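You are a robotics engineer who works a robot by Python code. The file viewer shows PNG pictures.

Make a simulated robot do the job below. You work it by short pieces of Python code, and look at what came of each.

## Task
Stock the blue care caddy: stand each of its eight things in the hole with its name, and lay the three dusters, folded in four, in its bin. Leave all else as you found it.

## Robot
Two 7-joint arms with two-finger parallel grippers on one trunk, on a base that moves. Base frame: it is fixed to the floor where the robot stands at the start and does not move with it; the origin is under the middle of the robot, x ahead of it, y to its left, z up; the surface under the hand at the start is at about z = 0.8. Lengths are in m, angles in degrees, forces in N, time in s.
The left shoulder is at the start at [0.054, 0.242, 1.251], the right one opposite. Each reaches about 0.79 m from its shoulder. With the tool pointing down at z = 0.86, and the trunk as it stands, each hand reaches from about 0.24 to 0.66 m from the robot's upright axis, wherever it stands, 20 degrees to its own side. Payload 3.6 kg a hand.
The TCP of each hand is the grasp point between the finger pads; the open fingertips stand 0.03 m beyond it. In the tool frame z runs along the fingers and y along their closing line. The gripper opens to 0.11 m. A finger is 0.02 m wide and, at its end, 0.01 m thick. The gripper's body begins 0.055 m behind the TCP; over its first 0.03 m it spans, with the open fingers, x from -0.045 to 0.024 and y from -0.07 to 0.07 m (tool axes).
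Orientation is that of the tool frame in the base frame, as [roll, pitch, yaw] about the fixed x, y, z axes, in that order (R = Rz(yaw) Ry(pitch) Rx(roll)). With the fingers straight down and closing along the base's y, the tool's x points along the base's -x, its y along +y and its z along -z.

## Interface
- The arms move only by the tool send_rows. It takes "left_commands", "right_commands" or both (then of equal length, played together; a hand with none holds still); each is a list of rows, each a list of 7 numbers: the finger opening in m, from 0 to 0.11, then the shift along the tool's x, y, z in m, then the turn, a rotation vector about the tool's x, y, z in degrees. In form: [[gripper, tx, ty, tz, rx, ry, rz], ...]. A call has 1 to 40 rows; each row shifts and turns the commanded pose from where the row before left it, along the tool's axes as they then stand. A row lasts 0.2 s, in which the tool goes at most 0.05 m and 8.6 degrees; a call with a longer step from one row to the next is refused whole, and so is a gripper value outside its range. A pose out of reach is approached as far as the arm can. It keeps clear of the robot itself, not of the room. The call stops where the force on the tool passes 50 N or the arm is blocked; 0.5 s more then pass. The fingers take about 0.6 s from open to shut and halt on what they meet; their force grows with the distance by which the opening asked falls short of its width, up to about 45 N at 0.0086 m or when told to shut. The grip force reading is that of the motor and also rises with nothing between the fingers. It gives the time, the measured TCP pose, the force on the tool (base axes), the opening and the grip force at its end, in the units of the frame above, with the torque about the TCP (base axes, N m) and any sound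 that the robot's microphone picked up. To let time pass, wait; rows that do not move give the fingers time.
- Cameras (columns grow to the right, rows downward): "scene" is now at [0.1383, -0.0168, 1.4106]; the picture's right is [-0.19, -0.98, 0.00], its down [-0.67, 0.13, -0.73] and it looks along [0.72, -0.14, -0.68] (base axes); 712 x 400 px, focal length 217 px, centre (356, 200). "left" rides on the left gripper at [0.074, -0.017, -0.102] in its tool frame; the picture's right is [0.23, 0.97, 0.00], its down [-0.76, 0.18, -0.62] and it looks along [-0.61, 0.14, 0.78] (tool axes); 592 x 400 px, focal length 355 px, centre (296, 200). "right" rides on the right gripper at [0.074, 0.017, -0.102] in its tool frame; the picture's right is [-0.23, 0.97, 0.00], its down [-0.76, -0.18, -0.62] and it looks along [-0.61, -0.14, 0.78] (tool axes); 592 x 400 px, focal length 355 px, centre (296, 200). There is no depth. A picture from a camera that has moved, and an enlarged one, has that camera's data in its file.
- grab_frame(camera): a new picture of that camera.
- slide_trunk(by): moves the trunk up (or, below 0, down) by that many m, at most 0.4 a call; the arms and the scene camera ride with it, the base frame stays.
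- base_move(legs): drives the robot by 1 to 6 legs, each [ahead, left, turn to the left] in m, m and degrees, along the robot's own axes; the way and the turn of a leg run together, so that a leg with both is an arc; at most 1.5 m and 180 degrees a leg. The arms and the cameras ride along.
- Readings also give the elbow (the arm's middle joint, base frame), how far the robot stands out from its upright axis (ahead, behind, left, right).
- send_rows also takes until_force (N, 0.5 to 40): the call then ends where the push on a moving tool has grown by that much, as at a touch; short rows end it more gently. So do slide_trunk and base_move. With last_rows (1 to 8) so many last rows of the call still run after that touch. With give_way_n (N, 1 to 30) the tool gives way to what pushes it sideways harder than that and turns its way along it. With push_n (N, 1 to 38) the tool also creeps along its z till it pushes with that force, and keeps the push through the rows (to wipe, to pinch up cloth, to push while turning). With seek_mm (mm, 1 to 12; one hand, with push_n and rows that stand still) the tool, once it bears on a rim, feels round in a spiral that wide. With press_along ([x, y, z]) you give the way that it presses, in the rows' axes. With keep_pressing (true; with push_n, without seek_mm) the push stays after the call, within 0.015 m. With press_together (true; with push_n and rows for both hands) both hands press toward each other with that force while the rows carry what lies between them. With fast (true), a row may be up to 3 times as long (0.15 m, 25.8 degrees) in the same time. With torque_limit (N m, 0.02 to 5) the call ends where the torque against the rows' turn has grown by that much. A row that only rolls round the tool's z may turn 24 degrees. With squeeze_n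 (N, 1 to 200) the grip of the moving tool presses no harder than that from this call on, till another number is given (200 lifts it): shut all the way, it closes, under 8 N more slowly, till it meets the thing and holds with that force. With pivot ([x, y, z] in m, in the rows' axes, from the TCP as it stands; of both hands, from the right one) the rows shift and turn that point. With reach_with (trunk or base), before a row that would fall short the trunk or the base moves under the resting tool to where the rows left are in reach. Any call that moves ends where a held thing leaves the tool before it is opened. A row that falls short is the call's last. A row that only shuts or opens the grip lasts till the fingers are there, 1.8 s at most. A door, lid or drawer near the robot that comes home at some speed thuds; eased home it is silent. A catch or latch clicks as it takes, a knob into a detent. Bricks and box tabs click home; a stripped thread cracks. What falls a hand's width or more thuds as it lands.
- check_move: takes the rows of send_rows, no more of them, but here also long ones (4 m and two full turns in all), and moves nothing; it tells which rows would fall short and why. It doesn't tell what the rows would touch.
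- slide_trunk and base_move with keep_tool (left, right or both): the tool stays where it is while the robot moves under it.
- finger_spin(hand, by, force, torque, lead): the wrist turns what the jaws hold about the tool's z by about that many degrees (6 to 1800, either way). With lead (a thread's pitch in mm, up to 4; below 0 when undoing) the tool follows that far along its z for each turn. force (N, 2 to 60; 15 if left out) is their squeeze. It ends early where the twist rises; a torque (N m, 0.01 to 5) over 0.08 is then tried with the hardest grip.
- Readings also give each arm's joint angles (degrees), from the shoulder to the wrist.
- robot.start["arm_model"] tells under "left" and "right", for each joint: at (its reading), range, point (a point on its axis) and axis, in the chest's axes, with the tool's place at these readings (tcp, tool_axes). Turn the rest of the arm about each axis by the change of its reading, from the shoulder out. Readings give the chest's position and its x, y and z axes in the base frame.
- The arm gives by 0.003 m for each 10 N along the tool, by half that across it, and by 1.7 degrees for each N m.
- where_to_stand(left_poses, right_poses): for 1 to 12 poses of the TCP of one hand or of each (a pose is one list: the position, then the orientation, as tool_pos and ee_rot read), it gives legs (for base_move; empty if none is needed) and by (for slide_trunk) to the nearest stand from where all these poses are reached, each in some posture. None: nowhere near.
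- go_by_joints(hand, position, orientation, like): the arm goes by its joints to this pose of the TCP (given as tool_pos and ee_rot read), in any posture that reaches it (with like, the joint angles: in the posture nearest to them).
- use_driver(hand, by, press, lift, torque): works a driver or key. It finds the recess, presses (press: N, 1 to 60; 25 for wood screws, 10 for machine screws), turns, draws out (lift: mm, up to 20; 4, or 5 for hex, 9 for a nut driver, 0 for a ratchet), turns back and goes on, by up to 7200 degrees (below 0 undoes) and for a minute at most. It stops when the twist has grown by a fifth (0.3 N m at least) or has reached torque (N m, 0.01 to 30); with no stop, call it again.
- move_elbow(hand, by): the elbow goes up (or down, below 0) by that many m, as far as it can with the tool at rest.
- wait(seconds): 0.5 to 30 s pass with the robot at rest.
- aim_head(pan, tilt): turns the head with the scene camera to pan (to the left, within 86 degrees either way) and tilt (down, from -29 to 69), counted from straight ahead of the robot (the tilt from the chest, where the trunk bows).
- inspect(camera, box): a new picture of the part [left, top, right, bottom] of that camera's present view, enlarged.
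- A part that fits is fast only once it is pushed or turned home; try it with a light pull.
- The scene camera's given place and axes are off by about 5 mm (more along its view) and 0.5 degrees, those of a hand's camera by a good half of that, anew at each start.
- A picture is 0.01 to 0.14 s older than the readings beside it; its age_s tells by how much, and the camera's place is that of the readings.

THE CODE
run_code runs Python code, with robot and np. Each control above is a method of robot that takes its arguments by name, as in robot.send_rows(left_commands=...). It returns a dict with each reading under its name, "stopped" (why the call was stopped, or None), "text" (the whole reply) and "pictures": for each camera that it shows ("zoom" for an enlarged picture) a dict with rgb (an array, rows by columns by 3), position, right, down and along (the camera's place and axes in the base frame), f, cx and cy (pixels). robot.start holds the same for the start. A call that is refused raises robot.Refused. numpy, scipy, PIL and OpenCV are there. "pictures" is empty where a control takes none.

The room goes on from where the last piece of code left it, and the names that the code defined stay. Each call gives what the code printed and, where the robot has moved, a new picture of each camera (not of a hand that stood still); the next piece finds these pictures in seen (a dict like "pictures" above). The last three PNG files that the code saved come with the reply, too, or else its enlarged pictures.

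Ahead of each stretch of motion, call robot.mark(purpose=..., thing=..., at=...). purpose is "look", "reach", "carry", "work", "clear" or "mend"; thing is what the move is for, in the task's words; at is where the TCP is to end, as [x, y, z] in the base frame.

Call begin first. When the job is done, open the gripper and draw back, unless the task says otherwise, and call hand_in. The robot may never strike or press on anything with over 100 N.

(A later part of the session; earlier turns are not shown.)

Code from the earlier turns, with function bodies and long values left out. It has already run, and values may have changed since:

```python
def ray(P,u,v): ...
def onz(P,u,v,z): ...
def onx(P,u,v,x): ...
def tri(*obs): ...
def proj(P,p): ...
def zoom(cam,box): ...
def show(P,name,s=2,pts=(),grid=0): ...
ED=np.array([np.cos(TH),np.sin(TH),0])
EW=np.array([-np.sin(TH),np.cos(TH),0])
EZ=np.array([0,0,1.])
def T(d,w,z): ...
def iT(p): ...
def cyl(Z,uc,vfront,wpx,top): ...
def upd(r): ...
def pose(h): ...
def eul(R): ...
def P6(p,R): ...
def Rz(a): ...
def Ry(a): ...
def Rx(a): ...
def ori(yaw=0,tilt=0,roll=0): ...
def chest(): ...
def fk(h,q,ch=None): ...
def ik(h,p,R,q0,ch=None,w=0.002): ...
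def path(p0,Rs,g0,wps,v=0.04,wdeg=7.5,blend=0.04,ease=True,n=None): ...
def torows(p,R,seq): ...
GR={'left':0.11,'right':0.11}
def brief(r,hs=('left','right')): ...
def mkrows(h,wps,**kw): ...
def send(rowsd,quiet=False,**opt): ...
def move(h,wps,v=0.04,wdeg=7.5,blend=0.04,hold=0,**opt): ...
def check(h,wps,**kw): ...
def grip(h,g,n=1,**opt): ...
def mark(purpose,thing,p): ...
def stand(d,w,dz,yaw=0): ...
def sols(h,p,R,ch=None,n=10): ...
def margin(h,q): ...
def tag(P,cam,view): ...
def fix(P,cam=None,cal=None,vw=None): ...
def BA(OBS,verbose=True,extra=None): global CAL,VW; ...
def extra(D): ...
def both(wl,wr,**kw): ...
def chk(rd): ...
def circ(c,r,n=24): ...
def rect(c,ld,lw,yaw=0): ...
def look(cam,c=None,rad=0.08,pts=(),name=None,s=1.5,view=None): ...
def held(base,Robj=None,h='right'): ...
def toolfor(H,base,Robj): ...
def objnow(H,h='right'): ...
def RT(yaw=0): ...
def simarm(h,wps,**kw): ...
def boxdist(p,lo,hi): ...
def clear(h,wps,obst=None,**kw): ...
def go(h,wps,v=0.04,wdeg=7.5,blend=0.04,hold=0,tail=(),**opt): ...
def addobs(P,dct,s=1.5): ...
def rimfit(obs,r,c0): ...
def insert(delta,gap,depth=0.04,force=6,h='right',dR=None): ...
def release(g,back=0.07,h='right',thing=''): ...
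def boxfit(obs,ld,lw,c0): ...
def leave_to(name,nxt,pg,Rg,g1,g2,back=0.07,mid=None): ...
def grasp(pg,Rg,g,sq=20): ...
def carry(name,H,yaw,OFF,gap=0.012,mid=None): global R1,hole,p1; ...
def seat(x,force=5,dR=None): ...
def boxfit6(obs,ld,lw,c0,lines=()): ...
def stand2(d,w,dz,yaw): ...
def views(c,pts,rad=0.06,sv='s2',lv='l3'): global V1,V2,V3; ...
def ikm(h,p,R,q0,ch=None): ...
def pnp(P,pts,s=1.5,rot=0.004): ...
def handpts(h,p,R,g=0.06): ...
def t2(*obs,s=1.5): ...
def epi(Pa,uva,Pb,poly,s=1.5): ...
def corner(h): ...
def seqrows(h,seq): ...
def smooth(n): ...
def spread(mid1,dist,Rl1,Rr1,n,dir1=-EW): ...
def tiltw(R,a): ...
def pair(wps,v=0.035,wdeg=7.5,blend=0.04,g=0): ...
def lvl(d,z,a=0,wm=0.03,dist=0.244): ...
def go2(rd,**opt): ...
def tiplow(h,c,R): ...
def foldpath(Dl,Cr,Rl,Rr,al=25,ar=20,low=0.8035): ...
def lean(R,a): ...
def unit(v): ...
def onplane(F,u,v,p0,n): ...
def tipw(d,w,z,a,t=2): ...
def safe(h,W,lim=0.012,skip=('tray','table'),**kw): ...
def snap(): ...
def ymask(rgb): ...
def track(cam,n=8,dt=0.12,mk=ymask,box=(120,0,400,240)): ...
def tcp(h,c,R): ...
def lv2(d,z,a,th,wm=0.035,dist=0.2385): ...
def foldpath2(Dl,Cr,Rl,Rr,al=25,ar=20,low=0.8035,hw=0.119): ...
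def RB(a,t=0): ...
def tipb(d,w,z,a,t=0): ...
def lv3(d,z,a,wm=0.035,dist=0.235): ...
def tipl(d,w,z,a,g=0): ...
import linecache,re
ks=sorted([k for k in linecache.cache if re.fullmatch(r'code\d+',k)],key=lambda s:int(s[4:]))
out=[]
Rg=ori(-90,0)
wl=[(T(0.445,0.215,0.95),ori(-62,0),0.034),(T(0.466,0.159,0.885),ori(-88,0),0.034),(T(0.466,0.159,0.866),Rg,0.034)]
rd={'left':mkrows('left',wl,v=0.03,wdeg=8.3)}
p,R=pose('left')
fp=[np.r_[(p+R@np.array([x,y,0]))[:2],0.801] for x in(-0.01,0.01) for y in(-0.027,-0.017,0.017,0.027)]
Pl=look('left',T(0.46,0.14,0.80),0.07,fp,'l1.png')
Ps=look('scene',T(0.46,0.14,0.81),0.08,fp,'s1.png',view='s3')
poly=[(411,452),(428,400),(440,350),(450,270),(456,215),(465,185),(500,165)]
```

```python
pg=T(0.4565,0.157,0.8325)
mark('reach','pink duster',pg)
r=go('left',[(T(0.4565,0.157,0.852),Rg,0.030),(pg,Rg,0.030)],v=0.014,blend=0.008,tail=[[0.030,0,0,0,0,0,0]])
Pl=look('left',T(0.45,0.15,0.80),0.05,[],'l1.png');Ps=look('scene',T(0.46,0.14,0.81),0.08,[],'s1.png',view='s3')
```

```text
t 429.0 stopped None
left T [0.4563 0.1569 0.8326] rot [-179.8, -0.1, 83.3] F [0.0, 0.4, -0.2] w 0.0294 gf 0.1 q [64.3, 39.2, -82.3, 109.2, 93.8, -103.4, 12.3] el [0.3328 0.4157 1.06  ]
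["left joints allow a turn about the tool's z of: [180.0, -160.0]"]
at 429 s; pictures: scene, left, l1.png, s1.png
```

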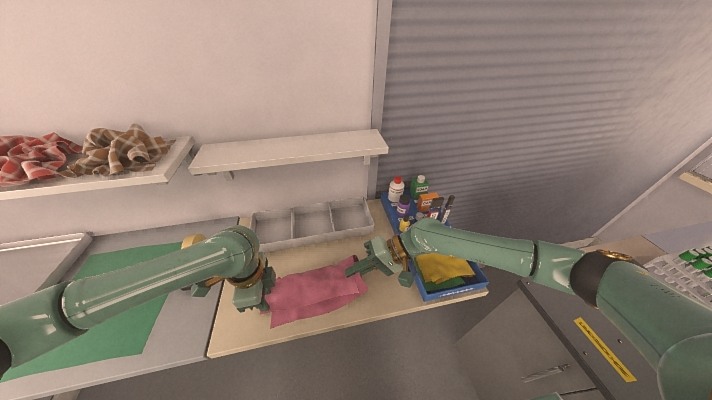

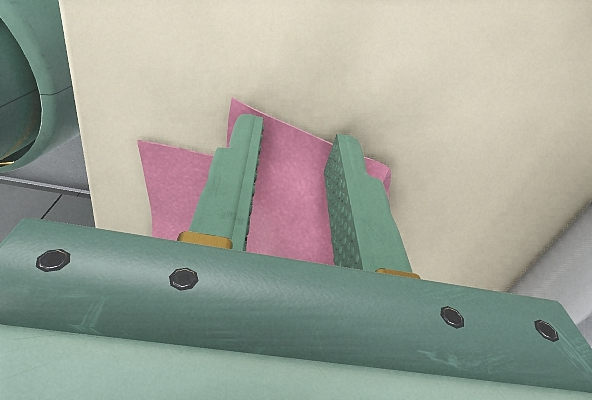

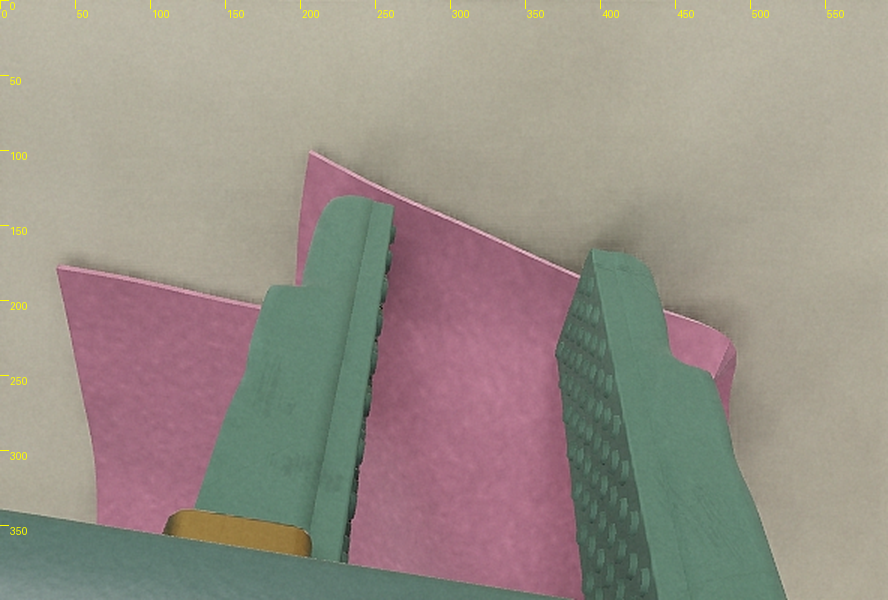

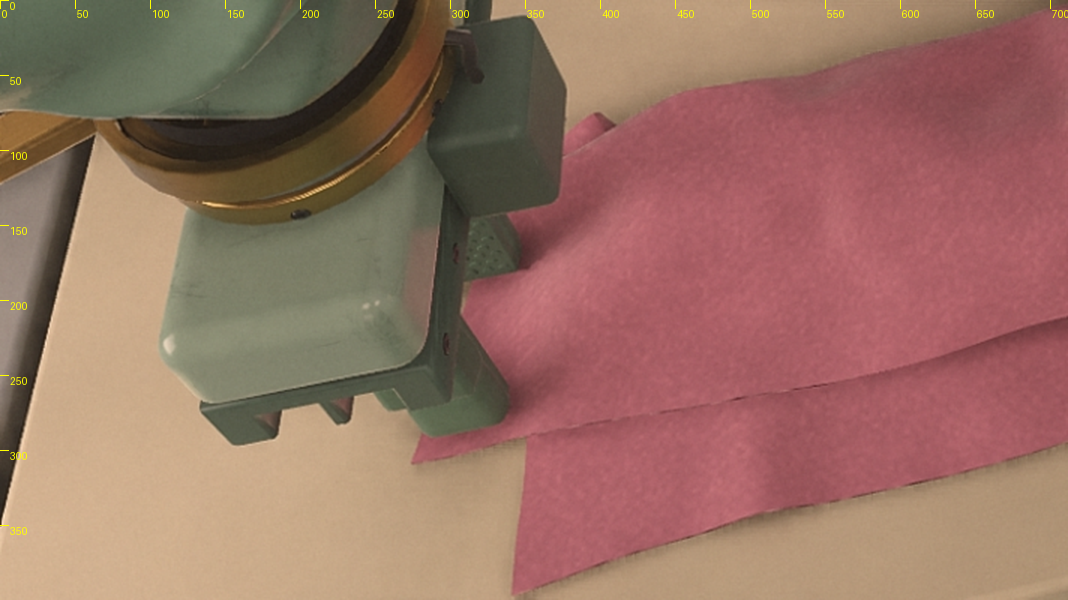

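```python
r=send({'left':[[0.030,0,0,0,0,0,0]]},push_n=3)
r=grip('left',0,squeeze_n=200);GR['left']=0
Pl=look('left',T(0.45,0.15,0.80),0.05,[],'l1.png');Ps=look('scene',T(0.46,0.14,0.81),0.08,[],'s1.png',view='s3')
```

```text
t 429.4 stopped None
left T [0.4567 0.1568 0.8322] rot [-179.8, -0.1, 83.3] F [0.0, 0.3, 0.0] w 0.0294 gf 0.1 q [64.3, 39.2, -82.3, 109.1, 93.6, -103.4, 12.2] el [0.3329 0.4157 1.059 ]
["left joints allow a turn about the tool's z of: [180.0, -160.0]"]
t 430.6 stopped None
left T [0.4572 0.1568 0.8343] rot [-179.7, -0.1, 83.4] F [-0.6, 1.7, 7.6] w 0.0026 gf 36.5 q [64.6, 39.2, -82.2, 109.1, 94.2, -103.6, 12.3] el [0.334  0.4159 1.0612]
["left joints allow a turn about the tool's z of: [180.0, -160.0]"]
at 431 s; pictures: scene, left, l1.png, s1.png
```

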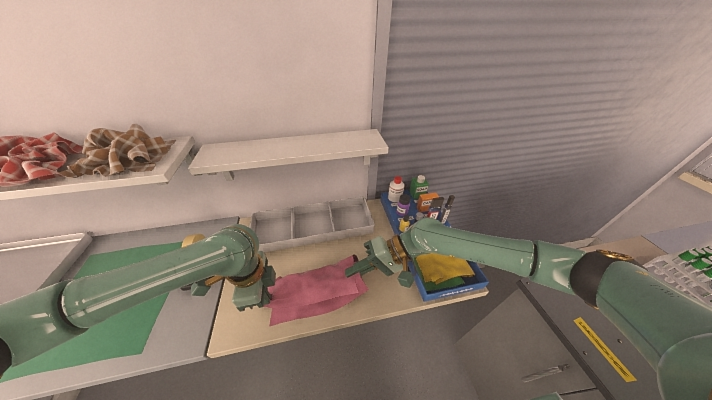

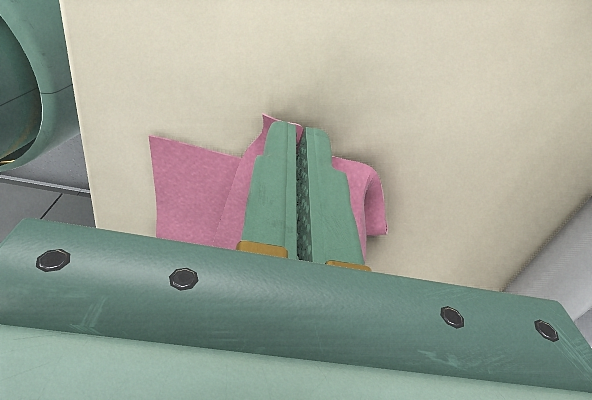

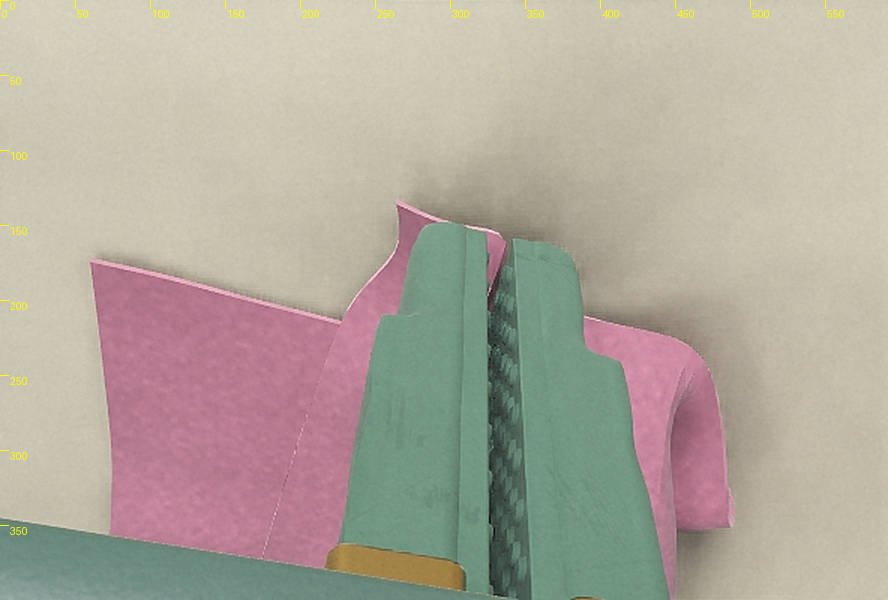

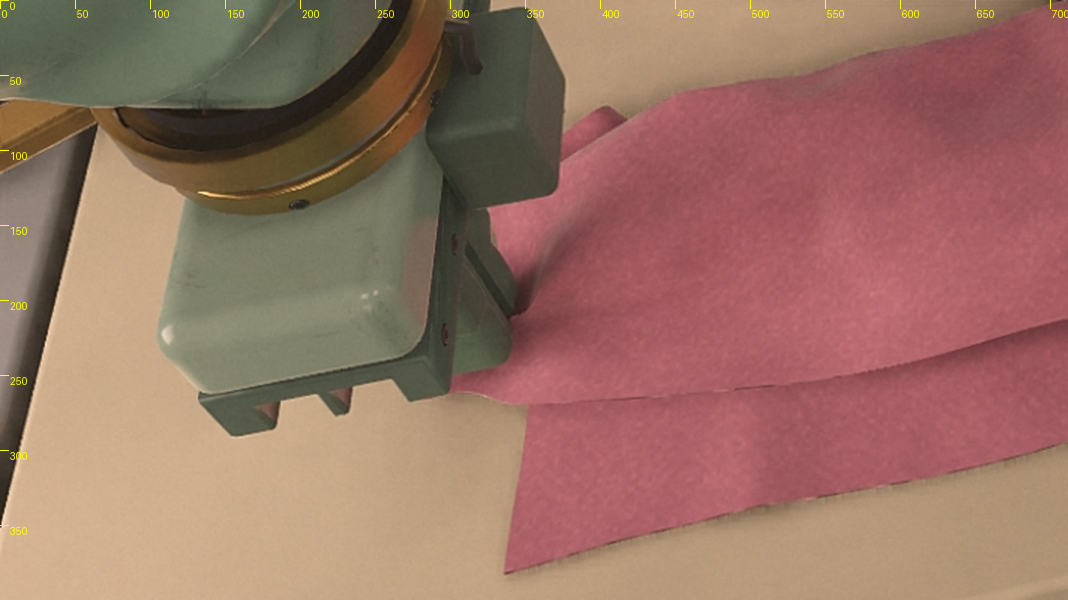

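```python
p,R=pose('left')
pe=T(0.424,0.137,0.842)
rl=torows(p,R,[(T(0.455,0.156,0.841),R,0),(T(0.447,0.154,0.846),R,0),(T(0.438,0.149,0.847),R,0),(T(0.430,0.143,0.845),R,0),(pe,R,0)])
rr=[[0.018,0,0,0,0,0,0]]*len(rl)
mark('work','pink duster',pe)
r=send({'left':rl,'right':rr});GR['right']=0.018
Pl=look('left',T(0.43,0.14,0.80),0.06,[],'l1.png');Ps=look('scene',T(0.46,0.04,0.81),0.13,[],'s1.png',view='s3');Pr=look('right',None,name='r1.png')
```

```text
t 431.9 stopped None
left T [0.4236 0.1376 0.8393] rot [-179.8, -0.1, 83.4] F [-0.2, 0.4, 0.2] w 0.002 gf 32.9 q [64.7, 38.3, -84.8, 115.7, 93.7, -105.7, 21.0] el [0.3353 0.4121 1.058 ]
right T [ 0.4699 -0.0819  0.8477] rot [121.9, -0.2, 172.8] F [0.2, 0.0, 0.0] w 0.0185 gf 0.1 q [50.8, 45.6, -73.6, 98.2, 123.2, -46.0, 31.2] el [ 0.2793 -0.4453  1.031 ]
["left joints allow a turn about the tool's z of: [190.0, -150.0]", "right joints allow a turn about the tool's z of: [170.0, -220.0]"]
at 432 s; pictures: scene, right, left, l1.png, s1.png, r1.png
```

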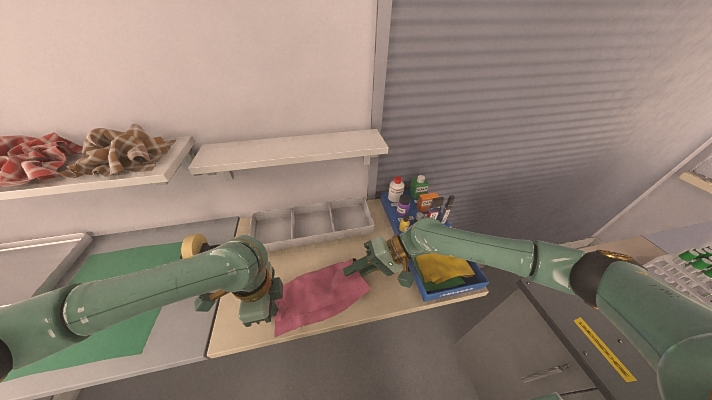

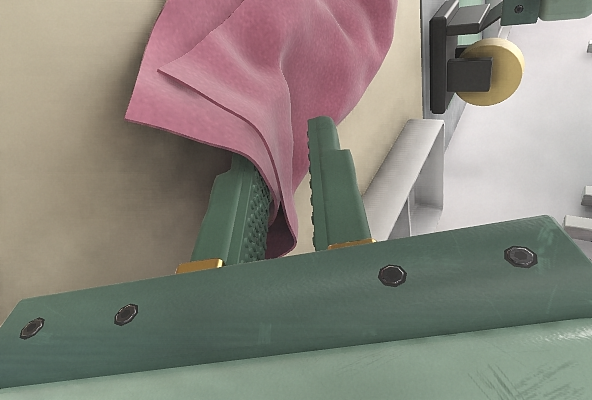

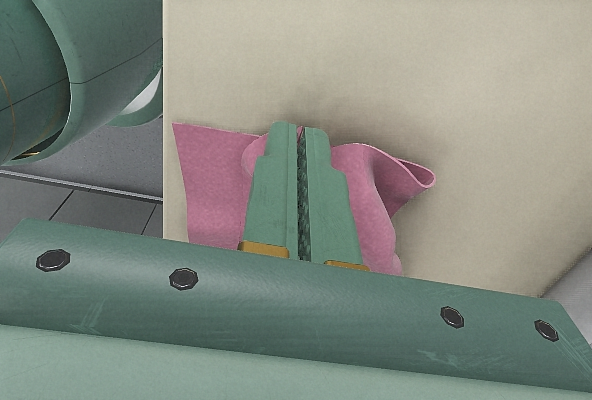

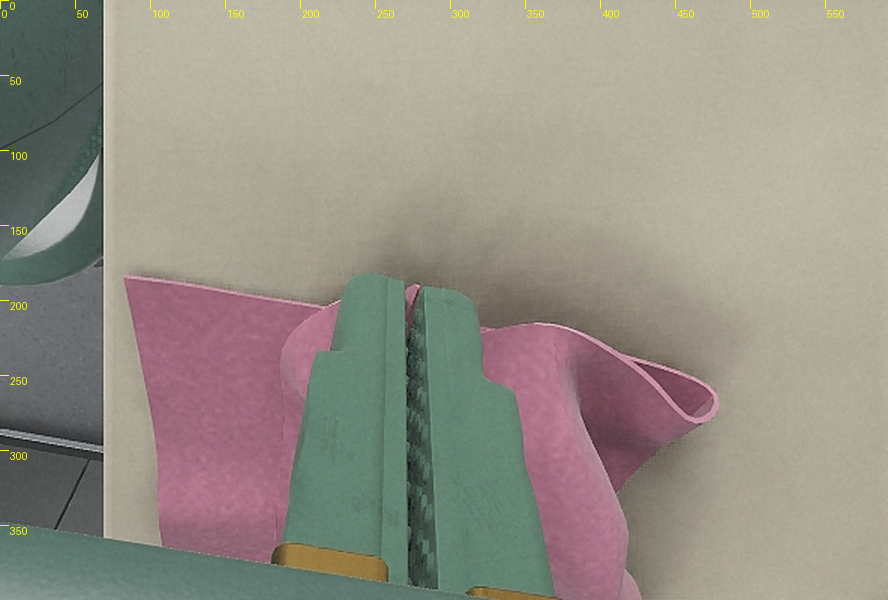

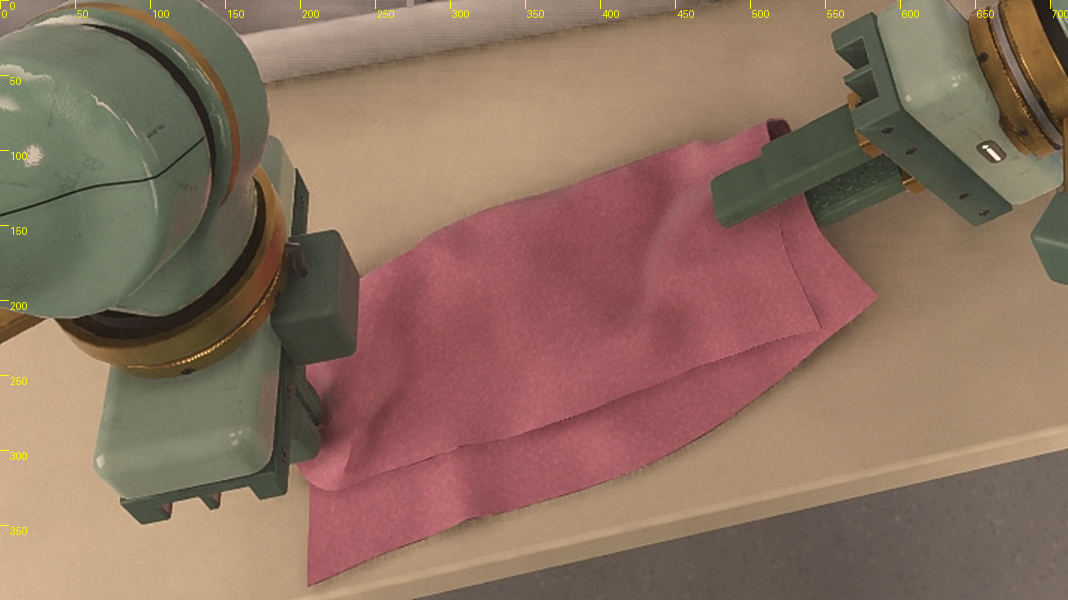

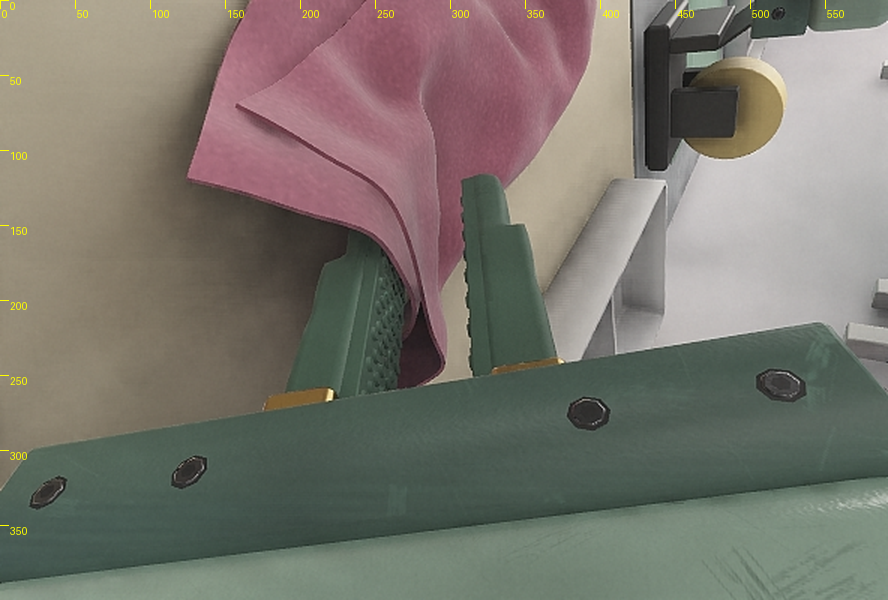

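```python
cB=t2((Pl,124,277),(Ps,309,585))
Fs=fix(Ps);Fl=fix(Pl)
for n,(u,v,z) in dict(topnear=(330,490,0.806),t1=(470,445,0.802),t2=(600,405,0.802),t3=(720,360,0.805),b1=(480,518,0.8),b2=(640,468,0.8),b3=(760,397,0.8),sp1=(440,235,0.812),sp2=(560,190,0.812),sp3=(690,142,0.815)).items():
    print(n,iT(onz(Fs,u/1.5,v/1.5,z)))
print('spine',iT(onz(Fl,718/1.5,402/1.5,0.804)))
tR=t2((Ps,822,328),(Pr,237,105));bR=t2((Ps,878,296),(Pr,189,178))
```

```text
[0.3692 0.1307 0.8024] [0.0011, 0.0011]
topnear [0.4013 0.1234 0.806 ]
t1 [0.4089 0.0695 0.802 ]
t2 [0.4143 0.0162 0.802 ]
t3 [ 0.4215 -0.0357  0.805 ]
b1 [0.3816 0.0665 0.8   ]
b2 [0.3875 0.0027 0.8   ]
b3 [ 0.4052 -0.0499  0.8   ]
sp1 [0.4979 0.0796 0.812 ]
sp2 [0.5095 0.025  0.812 ]
sp3 [ 0.5207 -0.0375  0.815 ]
spine [0.4923 0.1325 0.804 ]
[ 0.4236 -0.0811  0.8075] [0.0016, 0.0016]
[ 0.4281 -0.1063  0.8182] [0.0013, 0.0013]
at 432 s; pictures: none, as the robot has not moved
```

```python
p,R=pose('left')
W=[(T(0.432,0.134,0.868),R,0),(T(0.428,0.128,0.897),R,0),(T(0.408,0.122,0.897),R,0)]
safe('left',W)
mark('work','pink duster',T(0.398,0.12,0.842))
r=go('left',W,v=0.012,blend=0.012)
Pl=look('left',T(0.43,0.13,0.82),0.07,[],'l1.png');Ps=look('scene',T(0.45,0.03,0.81),0.13,[],'s1.png',view='s3');Pr=look('right',None,name='r1.png')
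```

```text
left {'shelf': 0.18, 'tshelf': 0.165, 'wall': 0.274, 'tray': 0.144, 'items': 0.358, 'front': 0.337, 'table': 0.026, 'brush': 0.413, 'caddy': 0.323} q [  80.   37.  -93.  123.  103. -104.   30.]
t 434.0 stopped None
left T [0.4083 0.1213 0.8969] rot [-179.8, -0.1, 83.4] F [-0.2, 0.3, -0.4] w 0.002 gf 32.8 q [73.6, 37.1, -86.3, 123.1, 104.3, -111.3, 31.9] el [0.3573 0.4056 1.092 ]
["left joints allow a turn about the tool's z of: [210.0, -140.0]"]
at 434 s; pictures: scene, left, l1.png, s1.png, r1.png
```

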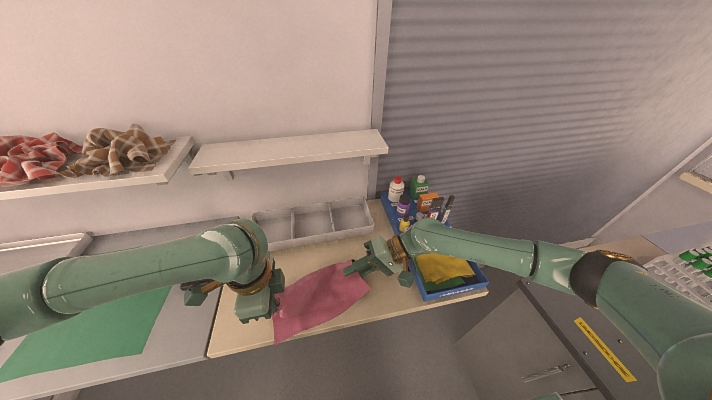

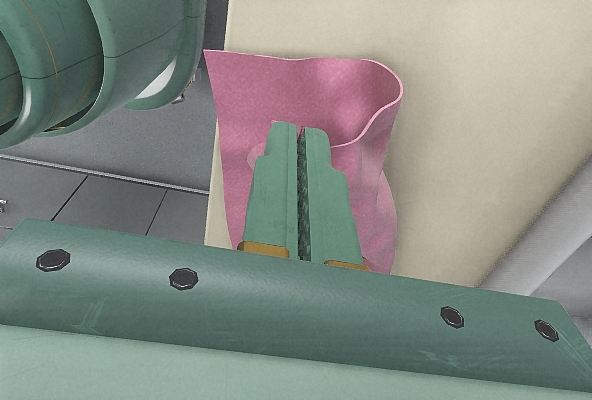

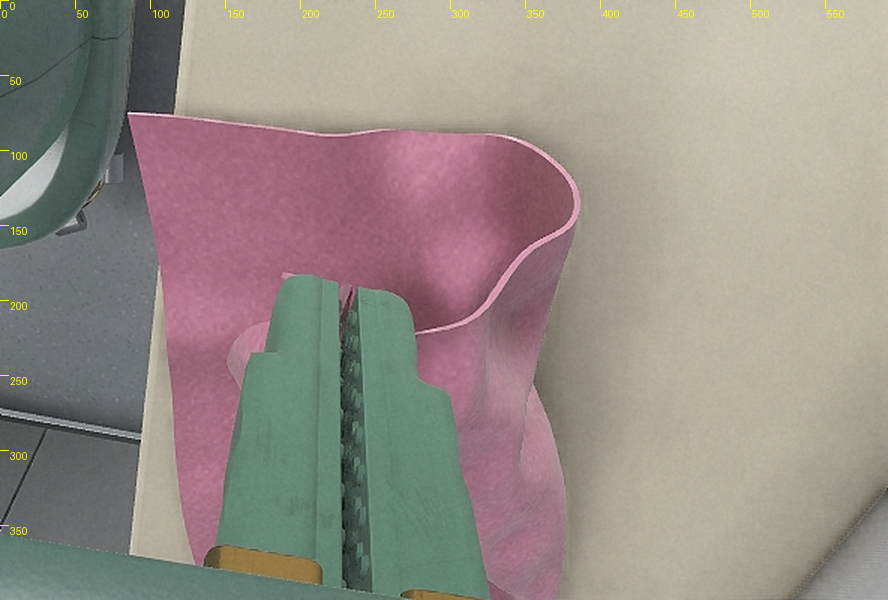

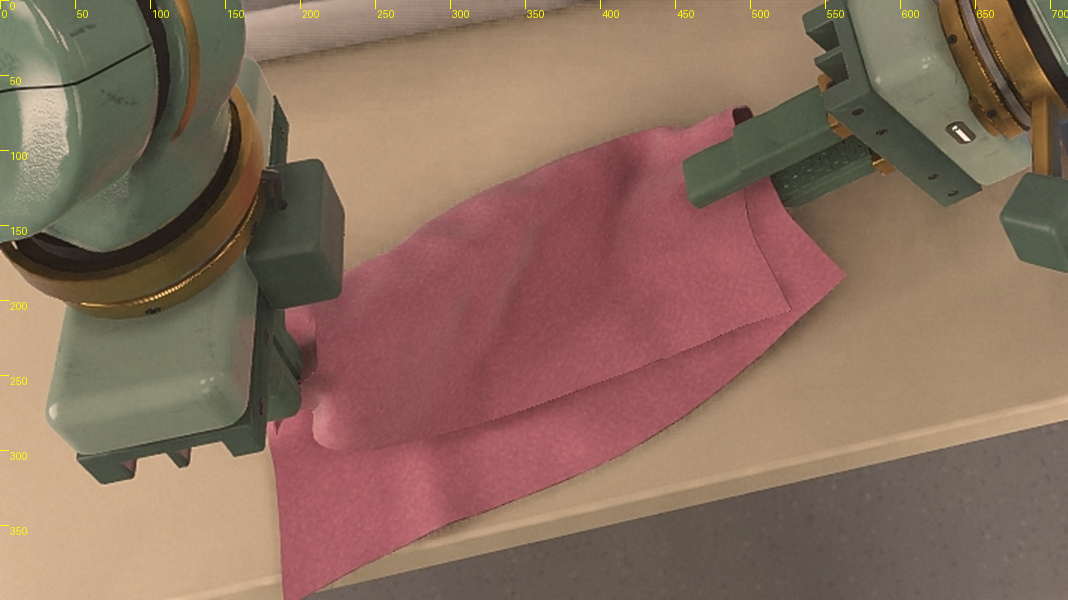

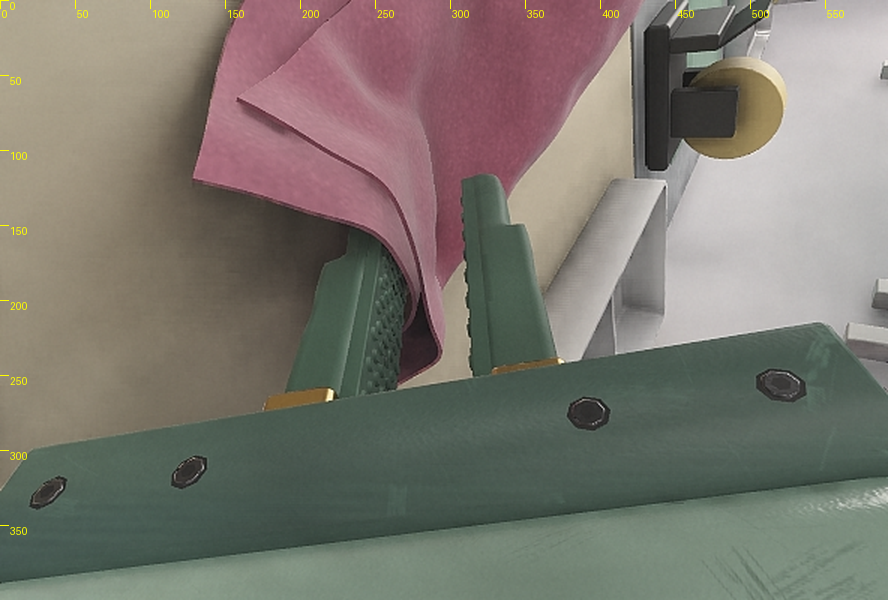

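```python
Ps=look('scene',T(0.41,0.10,0.82),0.08,[],'s1.png',view='s3')
Fl=fix(Pl)
for uv in[(128,113),(230,120),(330,134),(400,130),(500,135),(550,157),(578,200),(570,228),(520,255),(490,295),(465,322),(415,333)]:
    print(uv,[iT(onplane(Fl,uv[0]/1.5,uv[1]/1.5,T(0,w,0),EW)).round(3).tolist() for w in(0.13,0.14)])
print(iT(onz(Fl,128/1.5,113/1.5,0.80)),iT(onz(Fl,330/1.5,134/1.5,0.80)),iT(onz(Fl,500/1.5,135/1.5,0.802)))
```

```text
(128, 113) [[0.353, 0.13, 0.802], [0.358, 0.14, 0.832]]
(230, 120) [[0.376, 0.13, 0.789], [0.378, 0.14, 0.821]]
(330, 134) [[0.402, 0.13, 0.78], [0.4, 0.14, 0.814]]
(400, 130) [[0.423, 0.13, 0.76], [0.418, 0.14, 0.797]]
(500, 135) [[0.457, 0.13, 0.738], [0.447, 0.14, 0.778]]
(550, 157) [[0.472, 0.13, 0.749], [0.459, 0.14, 0.787]]
(578, 200) [[0.472, 0.13, 0.784], [0.46, 0.14, 0.817]]
(570, 228) [[0.464, 0.13, 0.807], [0.453, 0.14, 0.837]]
(520, 255) [[0.446, 0.13, 0.832], [0.438, 0.14, 0.858]]
(490, 295) [[0.436, 0.13, 0.856], [0.429, 0.14, 0.878]]
(465, 322) [[0.429, 0.13, 0.87], [0.423, 0.14, 0.89]]
(415, 333) [[0.418, 0.13, 0.878], [0.414, 0.14, 0.897]]
[0.3526 0.1293 0.8   ] [0.4009 0.136  0.8   ] [0.4406 0.146  0.802 ]
at 434 s; pictures: s1.png
```

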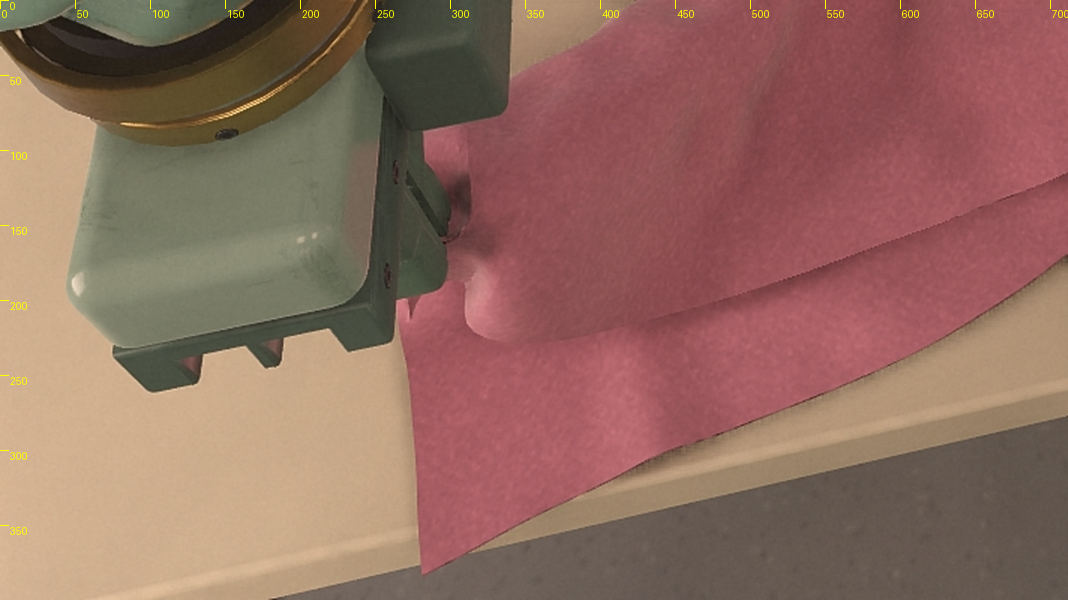

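```python
p,R=pose('left')
W=[(T(0.424,0.127,0.885),R,0),(T(0.436,0.131,0.858),R,0),(T(0.436,0.131,0.839),R,0)]
mark('work','pink duster',W[-1][0])
r=go('left',W,v=0.014,blend=0.012)
Pl=look('left',T(0.43,0.13,0.81),0.07,[],'l1.png');Ps=look('scene',T(0.45,0.03,0.81),0.13,[],'s1.png',view='s3')
```

```text
t 435.5 stopped None
left T [0.4358 0.1314 0.8396] rot [-179.7, -0.1, 83.3] F [-0.1, 0.4, 2.3] w 0.002 gf 32.7 q [64.8, 36.4, -83.9, 112.6, 94.3, -106.0, 19.5] el [0.3405 0.4025 1.0581]
["left joints allow a turn about the tool's z of: [190.0, -150.0]"]
at 436 s; pictures: scene, left, l1.png, s1.png
```

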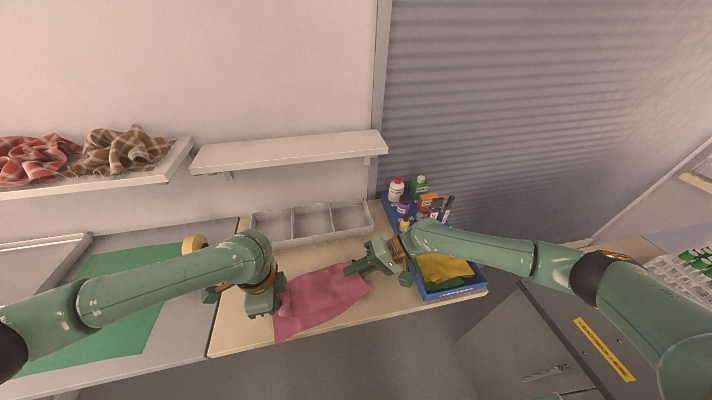

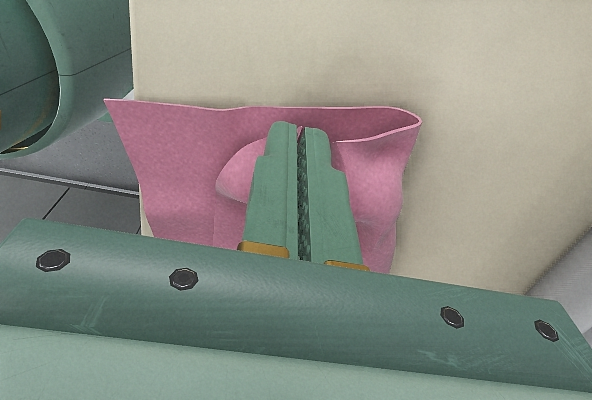

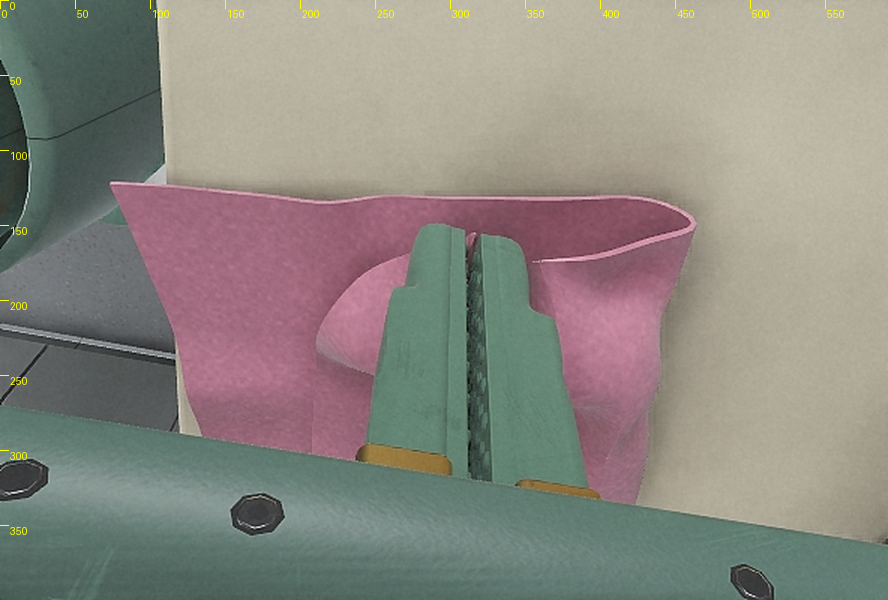

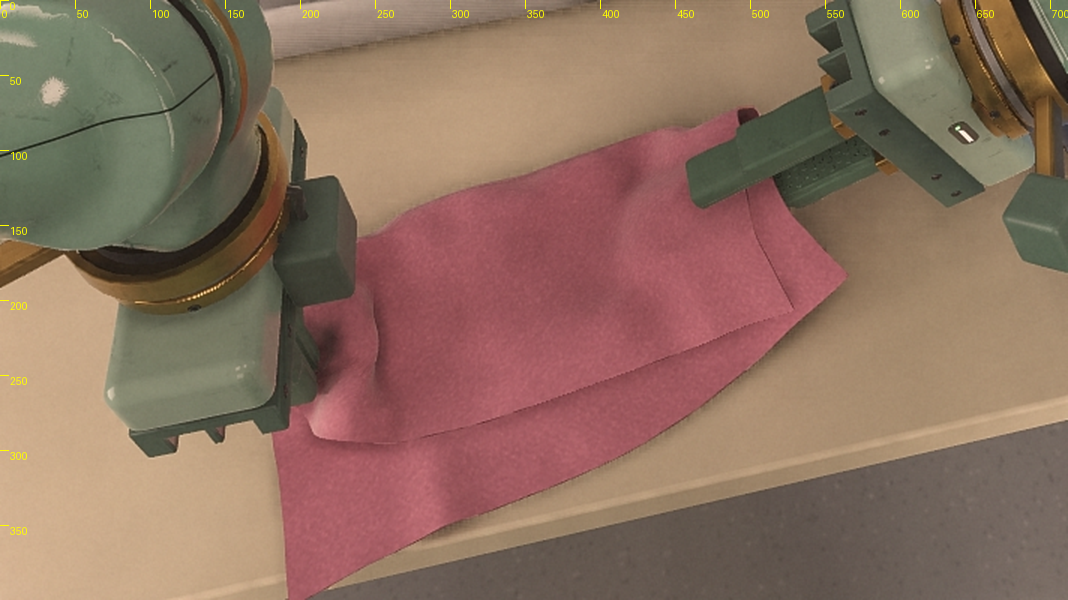

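```python
Fl=fix(Pl);print(iT(onz(Fl,111/1.5,183/1.5,0.80)),iT(onz(Fl,695/1.5,222/1.5,0.806)))
p,R=pose('left')
u=-ED*np.cos(np.radians(8))-EW*np.sin(np.radians(3))
rows=torows(p,R,[(p+u*0.005*i,R,0) for i in range(1,5)])
mark('work','pink duster',p+u*0.02)
r=send({'left':rows},push_n=3)
Pl=look('left',T(0.42,0.13,0.81),0.07,[],'l1.png');Ps=look('scene',T(0.44,0.03,0.81),0.13,[],'s1.png',view='s3')
```

```text
[0.3515 0.1282 0.8   ] [0.4835 0.1532 0.806 ]
t 436.7 stopped None
left T [0.4159 0.1301 0.8373] rot [-179.9, -0.1, 83.4] F [0.4, 0.7, 2.2] w 0.002 gf 32.7 q [63.9, 37.3, -85.2, 116.3, 92.8, -106.2, 22.8] el [0.3358 0.407  1.055 ]
["left joints allow a turn about the tool's z of: [190.0, -150.0]"]
at 437 s; pictures: scene, left, l1.png, s1.png
```

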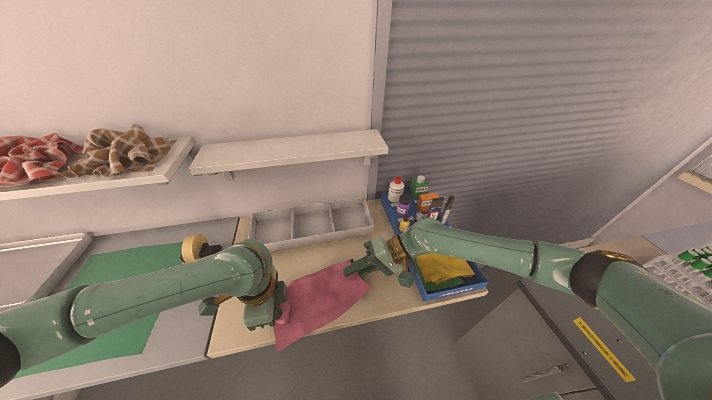

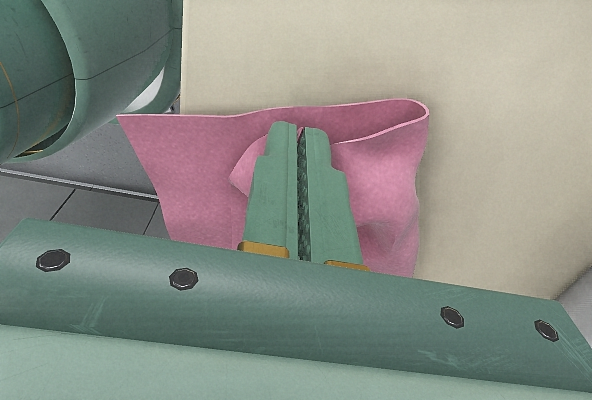

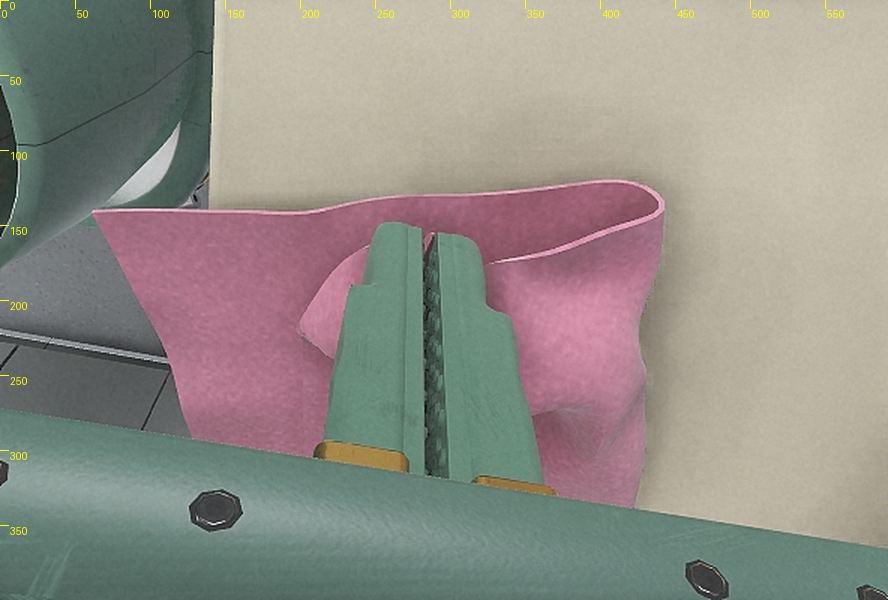

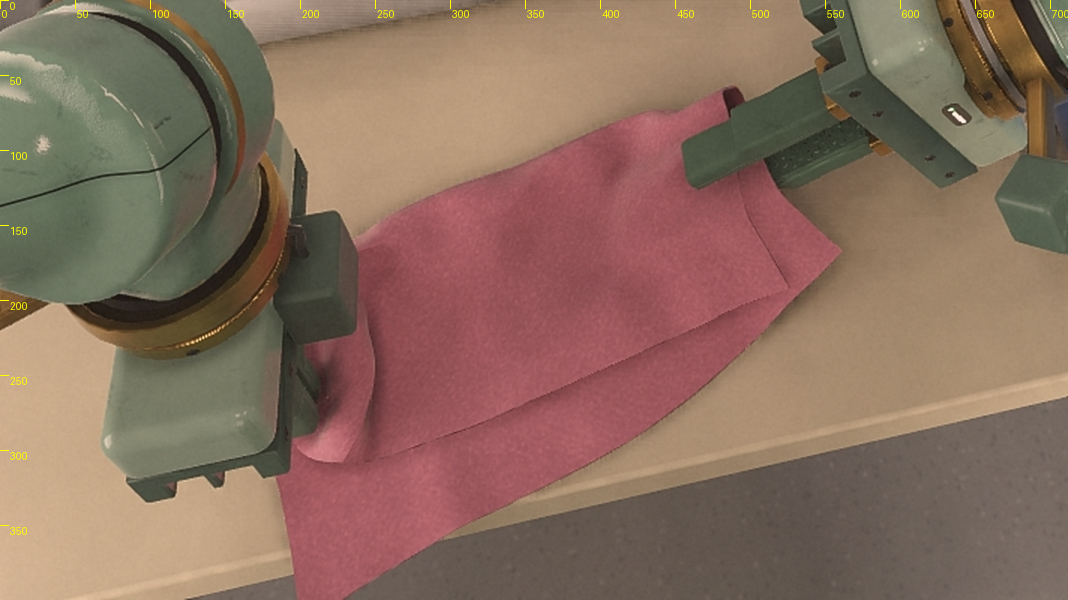

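```python
Fl=fix(Pl);cB=onz(Fl,93/1.5,211/1.5,0.797);print(iT(cB),iT(onz(Fl,300/1.5,212/1.5,0.8)),iT(onz(Fl,663/1.5,205/1.5,0.806)))
p,R=pose('left')
piv=T(0.472,-0.075,p[2])
def rotz(a):
    a=np.radians(a);return np.array([[np.cos(a),-np.sin(a),0],[np.sin(a),np.cos(a),0],[0,0,1]])
for a in(-18,-20,-22):
    print(a,iT(piv+rotz(a)@(p-piv)),iT(piv+rotz(a)@(cB-piv)))
print(np.round(rotz(-20)@R-ori(-110,0),3))
```

```text
[0.336  0.1202 0.797 ] [0.3846 0.1331 0.8   ] [0.4635 0.1569 0.806 ]
-18 [0.4821 0.1373 0.8373] [0.403  0.1527 0.797 ]
-20 [0.4895 0.1369 0.8373] [0.4109 0.1549 0.797 ]
-22 [0.4968 0.1361 0.8373] [0.419  0.1569 0.797 ]
[[-0.006  0.003 -0.001]
 [ 0.003  0.006  0.002]
 [ 0.002 -0.002  0.   ]]
at 437 s; pictures: none, as the robot has not moved
```

```python
seq=[(piv+rotz(-19*t)@(p-piv),rotz(-6*t)@R,0) for t in np.linspace(1/7,1,7)]
mark('mend','pink duster',seq[-1][0])
r=send({'left':torows(p,R,seq)},push_n=2.5)
Pl=look('left',T(0.47,0.14,0.81),0.07,[],'l1.png');Ps=look('scene',T(0.47,0.03,0.81),0.13,[],'s1.png',view='s3');Pr=look('right',None,name='r1.png')
```

```text
t 438.5 stopped None
left T [0.4854 0.1367 0.8368] rot [179.9, 0.0, 77.2] F [-0.8, 0.8, 1.9] w 0.002 gf 32.9 q [66.1, 33.9, -81.4, 101.9, 95.2, -104.0, 4.0] el [0.35   0.3907 1.0601]
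["left joints allow a turn about the tool's z of: [170.0, -170.0]"]
at 439 s; pictures: scene, left, l1.png, s1.png, r1.png
```

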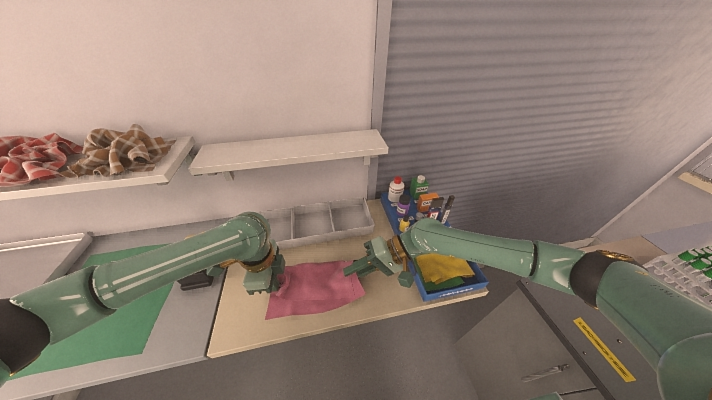

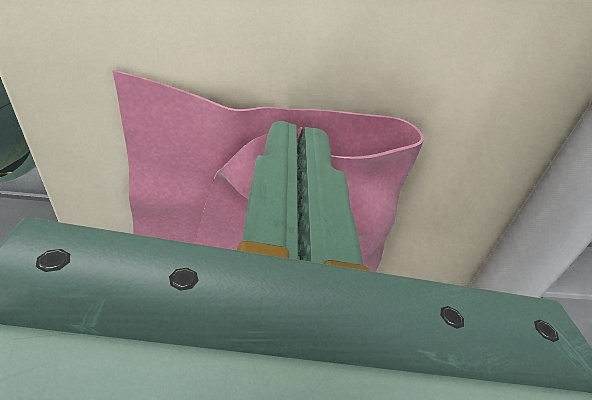

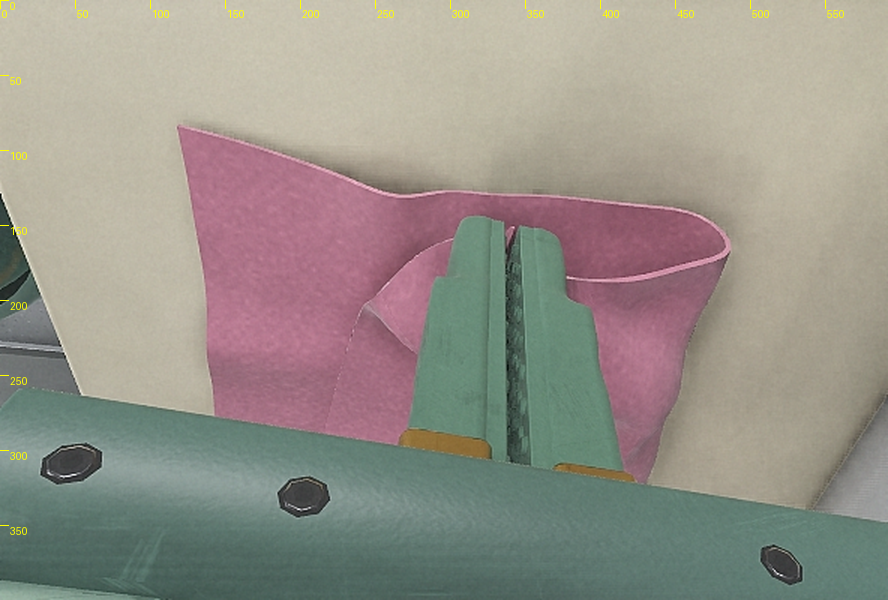

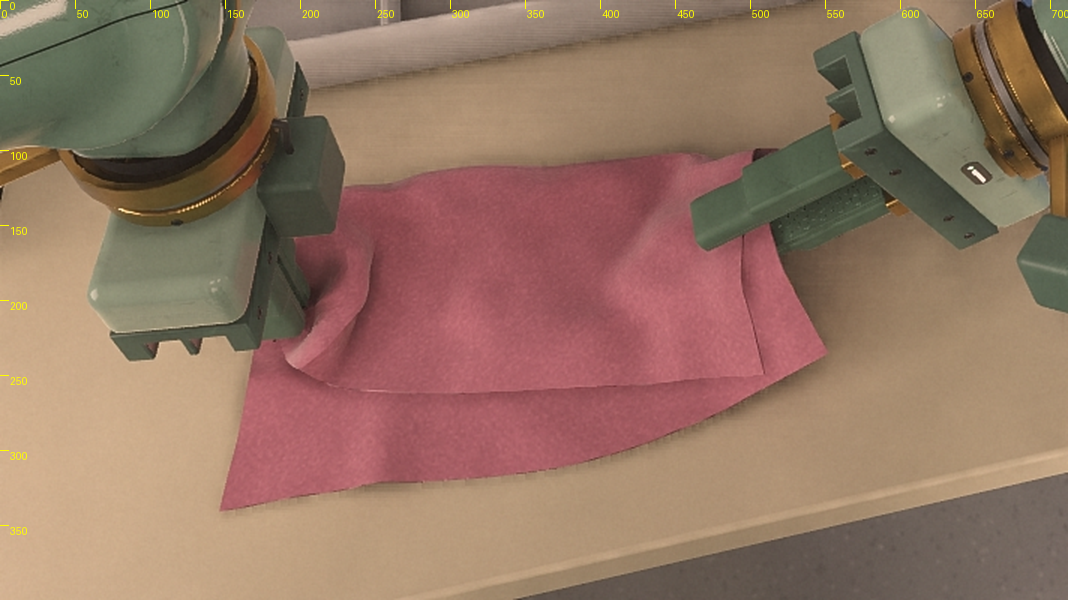

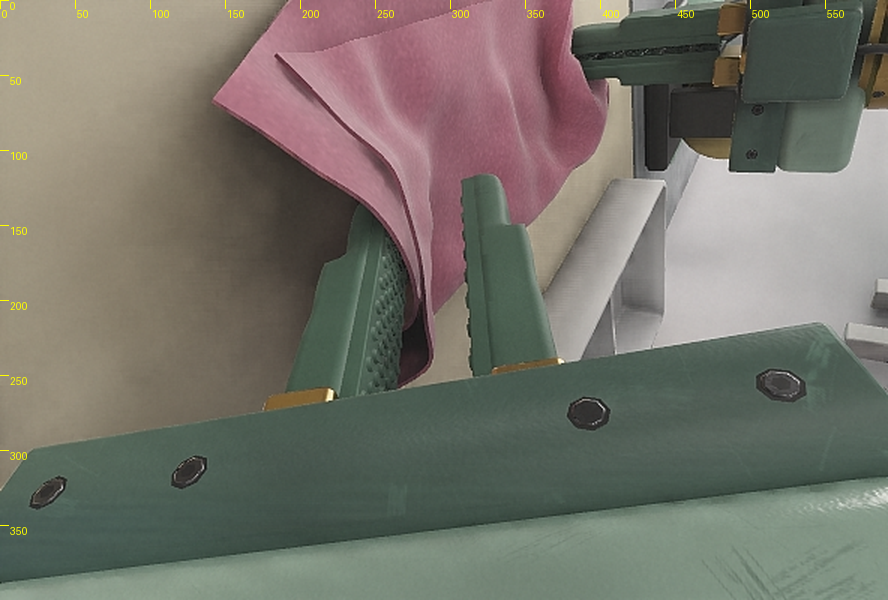

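```python
cB=t2((Pl,178,126),(Ps,221,511));tR=t2((Ps,763,375),(Pr,275,54));bR=t2((Ps,826,353),(Pr,213,102))
p,R=pose('left')
mark('work','pink duster',T(0.47,0.155,0.866))
rl=torows(p,R,[(p+0.002*EZ,R,0),(p+0.003*EZ,R,0),(T(0.486,0.141,0.849),ori(-94,0),0),(T(0.485,0.148,0.859),ori(-91,0),0),(T(0.481,0.153,0.865),ori(-88,0),0),(T(0.473,0.155,0.866),ori(-86,0),0)])
r=send({'left':rl,'right':[[0,0,0,0,0,0,0]]*len(rl)},squeeze_n=200);GR['right']=0
Pl=look('left',T(0.47,0.14,0.81),0.07,[],'l1.png');Ps=look('scene',T(0.47,0.03,0.81),0.13,[],'s1.png',view='s3');Pr=look('right',None,name='r1.png')
cB
```

```text
[0.4108 0.1567 0.8019] [0.0011, 0.0011]
[ 0.4182 -0.0627  0.8059] [0.0019, 0.0019]
[ 0.4193 -0.0897  0.8132] [0.0016, 0.0016]
t 440.1 stopped None
left T [0.4729 0.1555 0.8653] rot [-180.0, 0.1, 87.0] F [0.0, 0.2, -0.5] w 0.002 gf 32.6 q [69.2, 38.9, -81.7, 108.8, 99.6, -106.1, 16.6] el [0.3452 0.4143 1.0799]
right T [ 0.4699 -0.0819  0.848 ] rot [121.8, -0.2, 172.8] F [0.1, 0.1, 0.1] w 0.0023 gf 44.9 q [50.7, 45.5, -73.5, 98.0, 123.3, -46.0, 31.0] el [ 0.2783 -0.4456  1.0309]
["left joints allow a turn about the tool's z of: [190.0, -160.0]", "right joints allow a turn about the tool's z of: [170.0, -220.0]"]
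at 440 s; pictures: scene, right, left, l1.png, s1.png, r1.png
```

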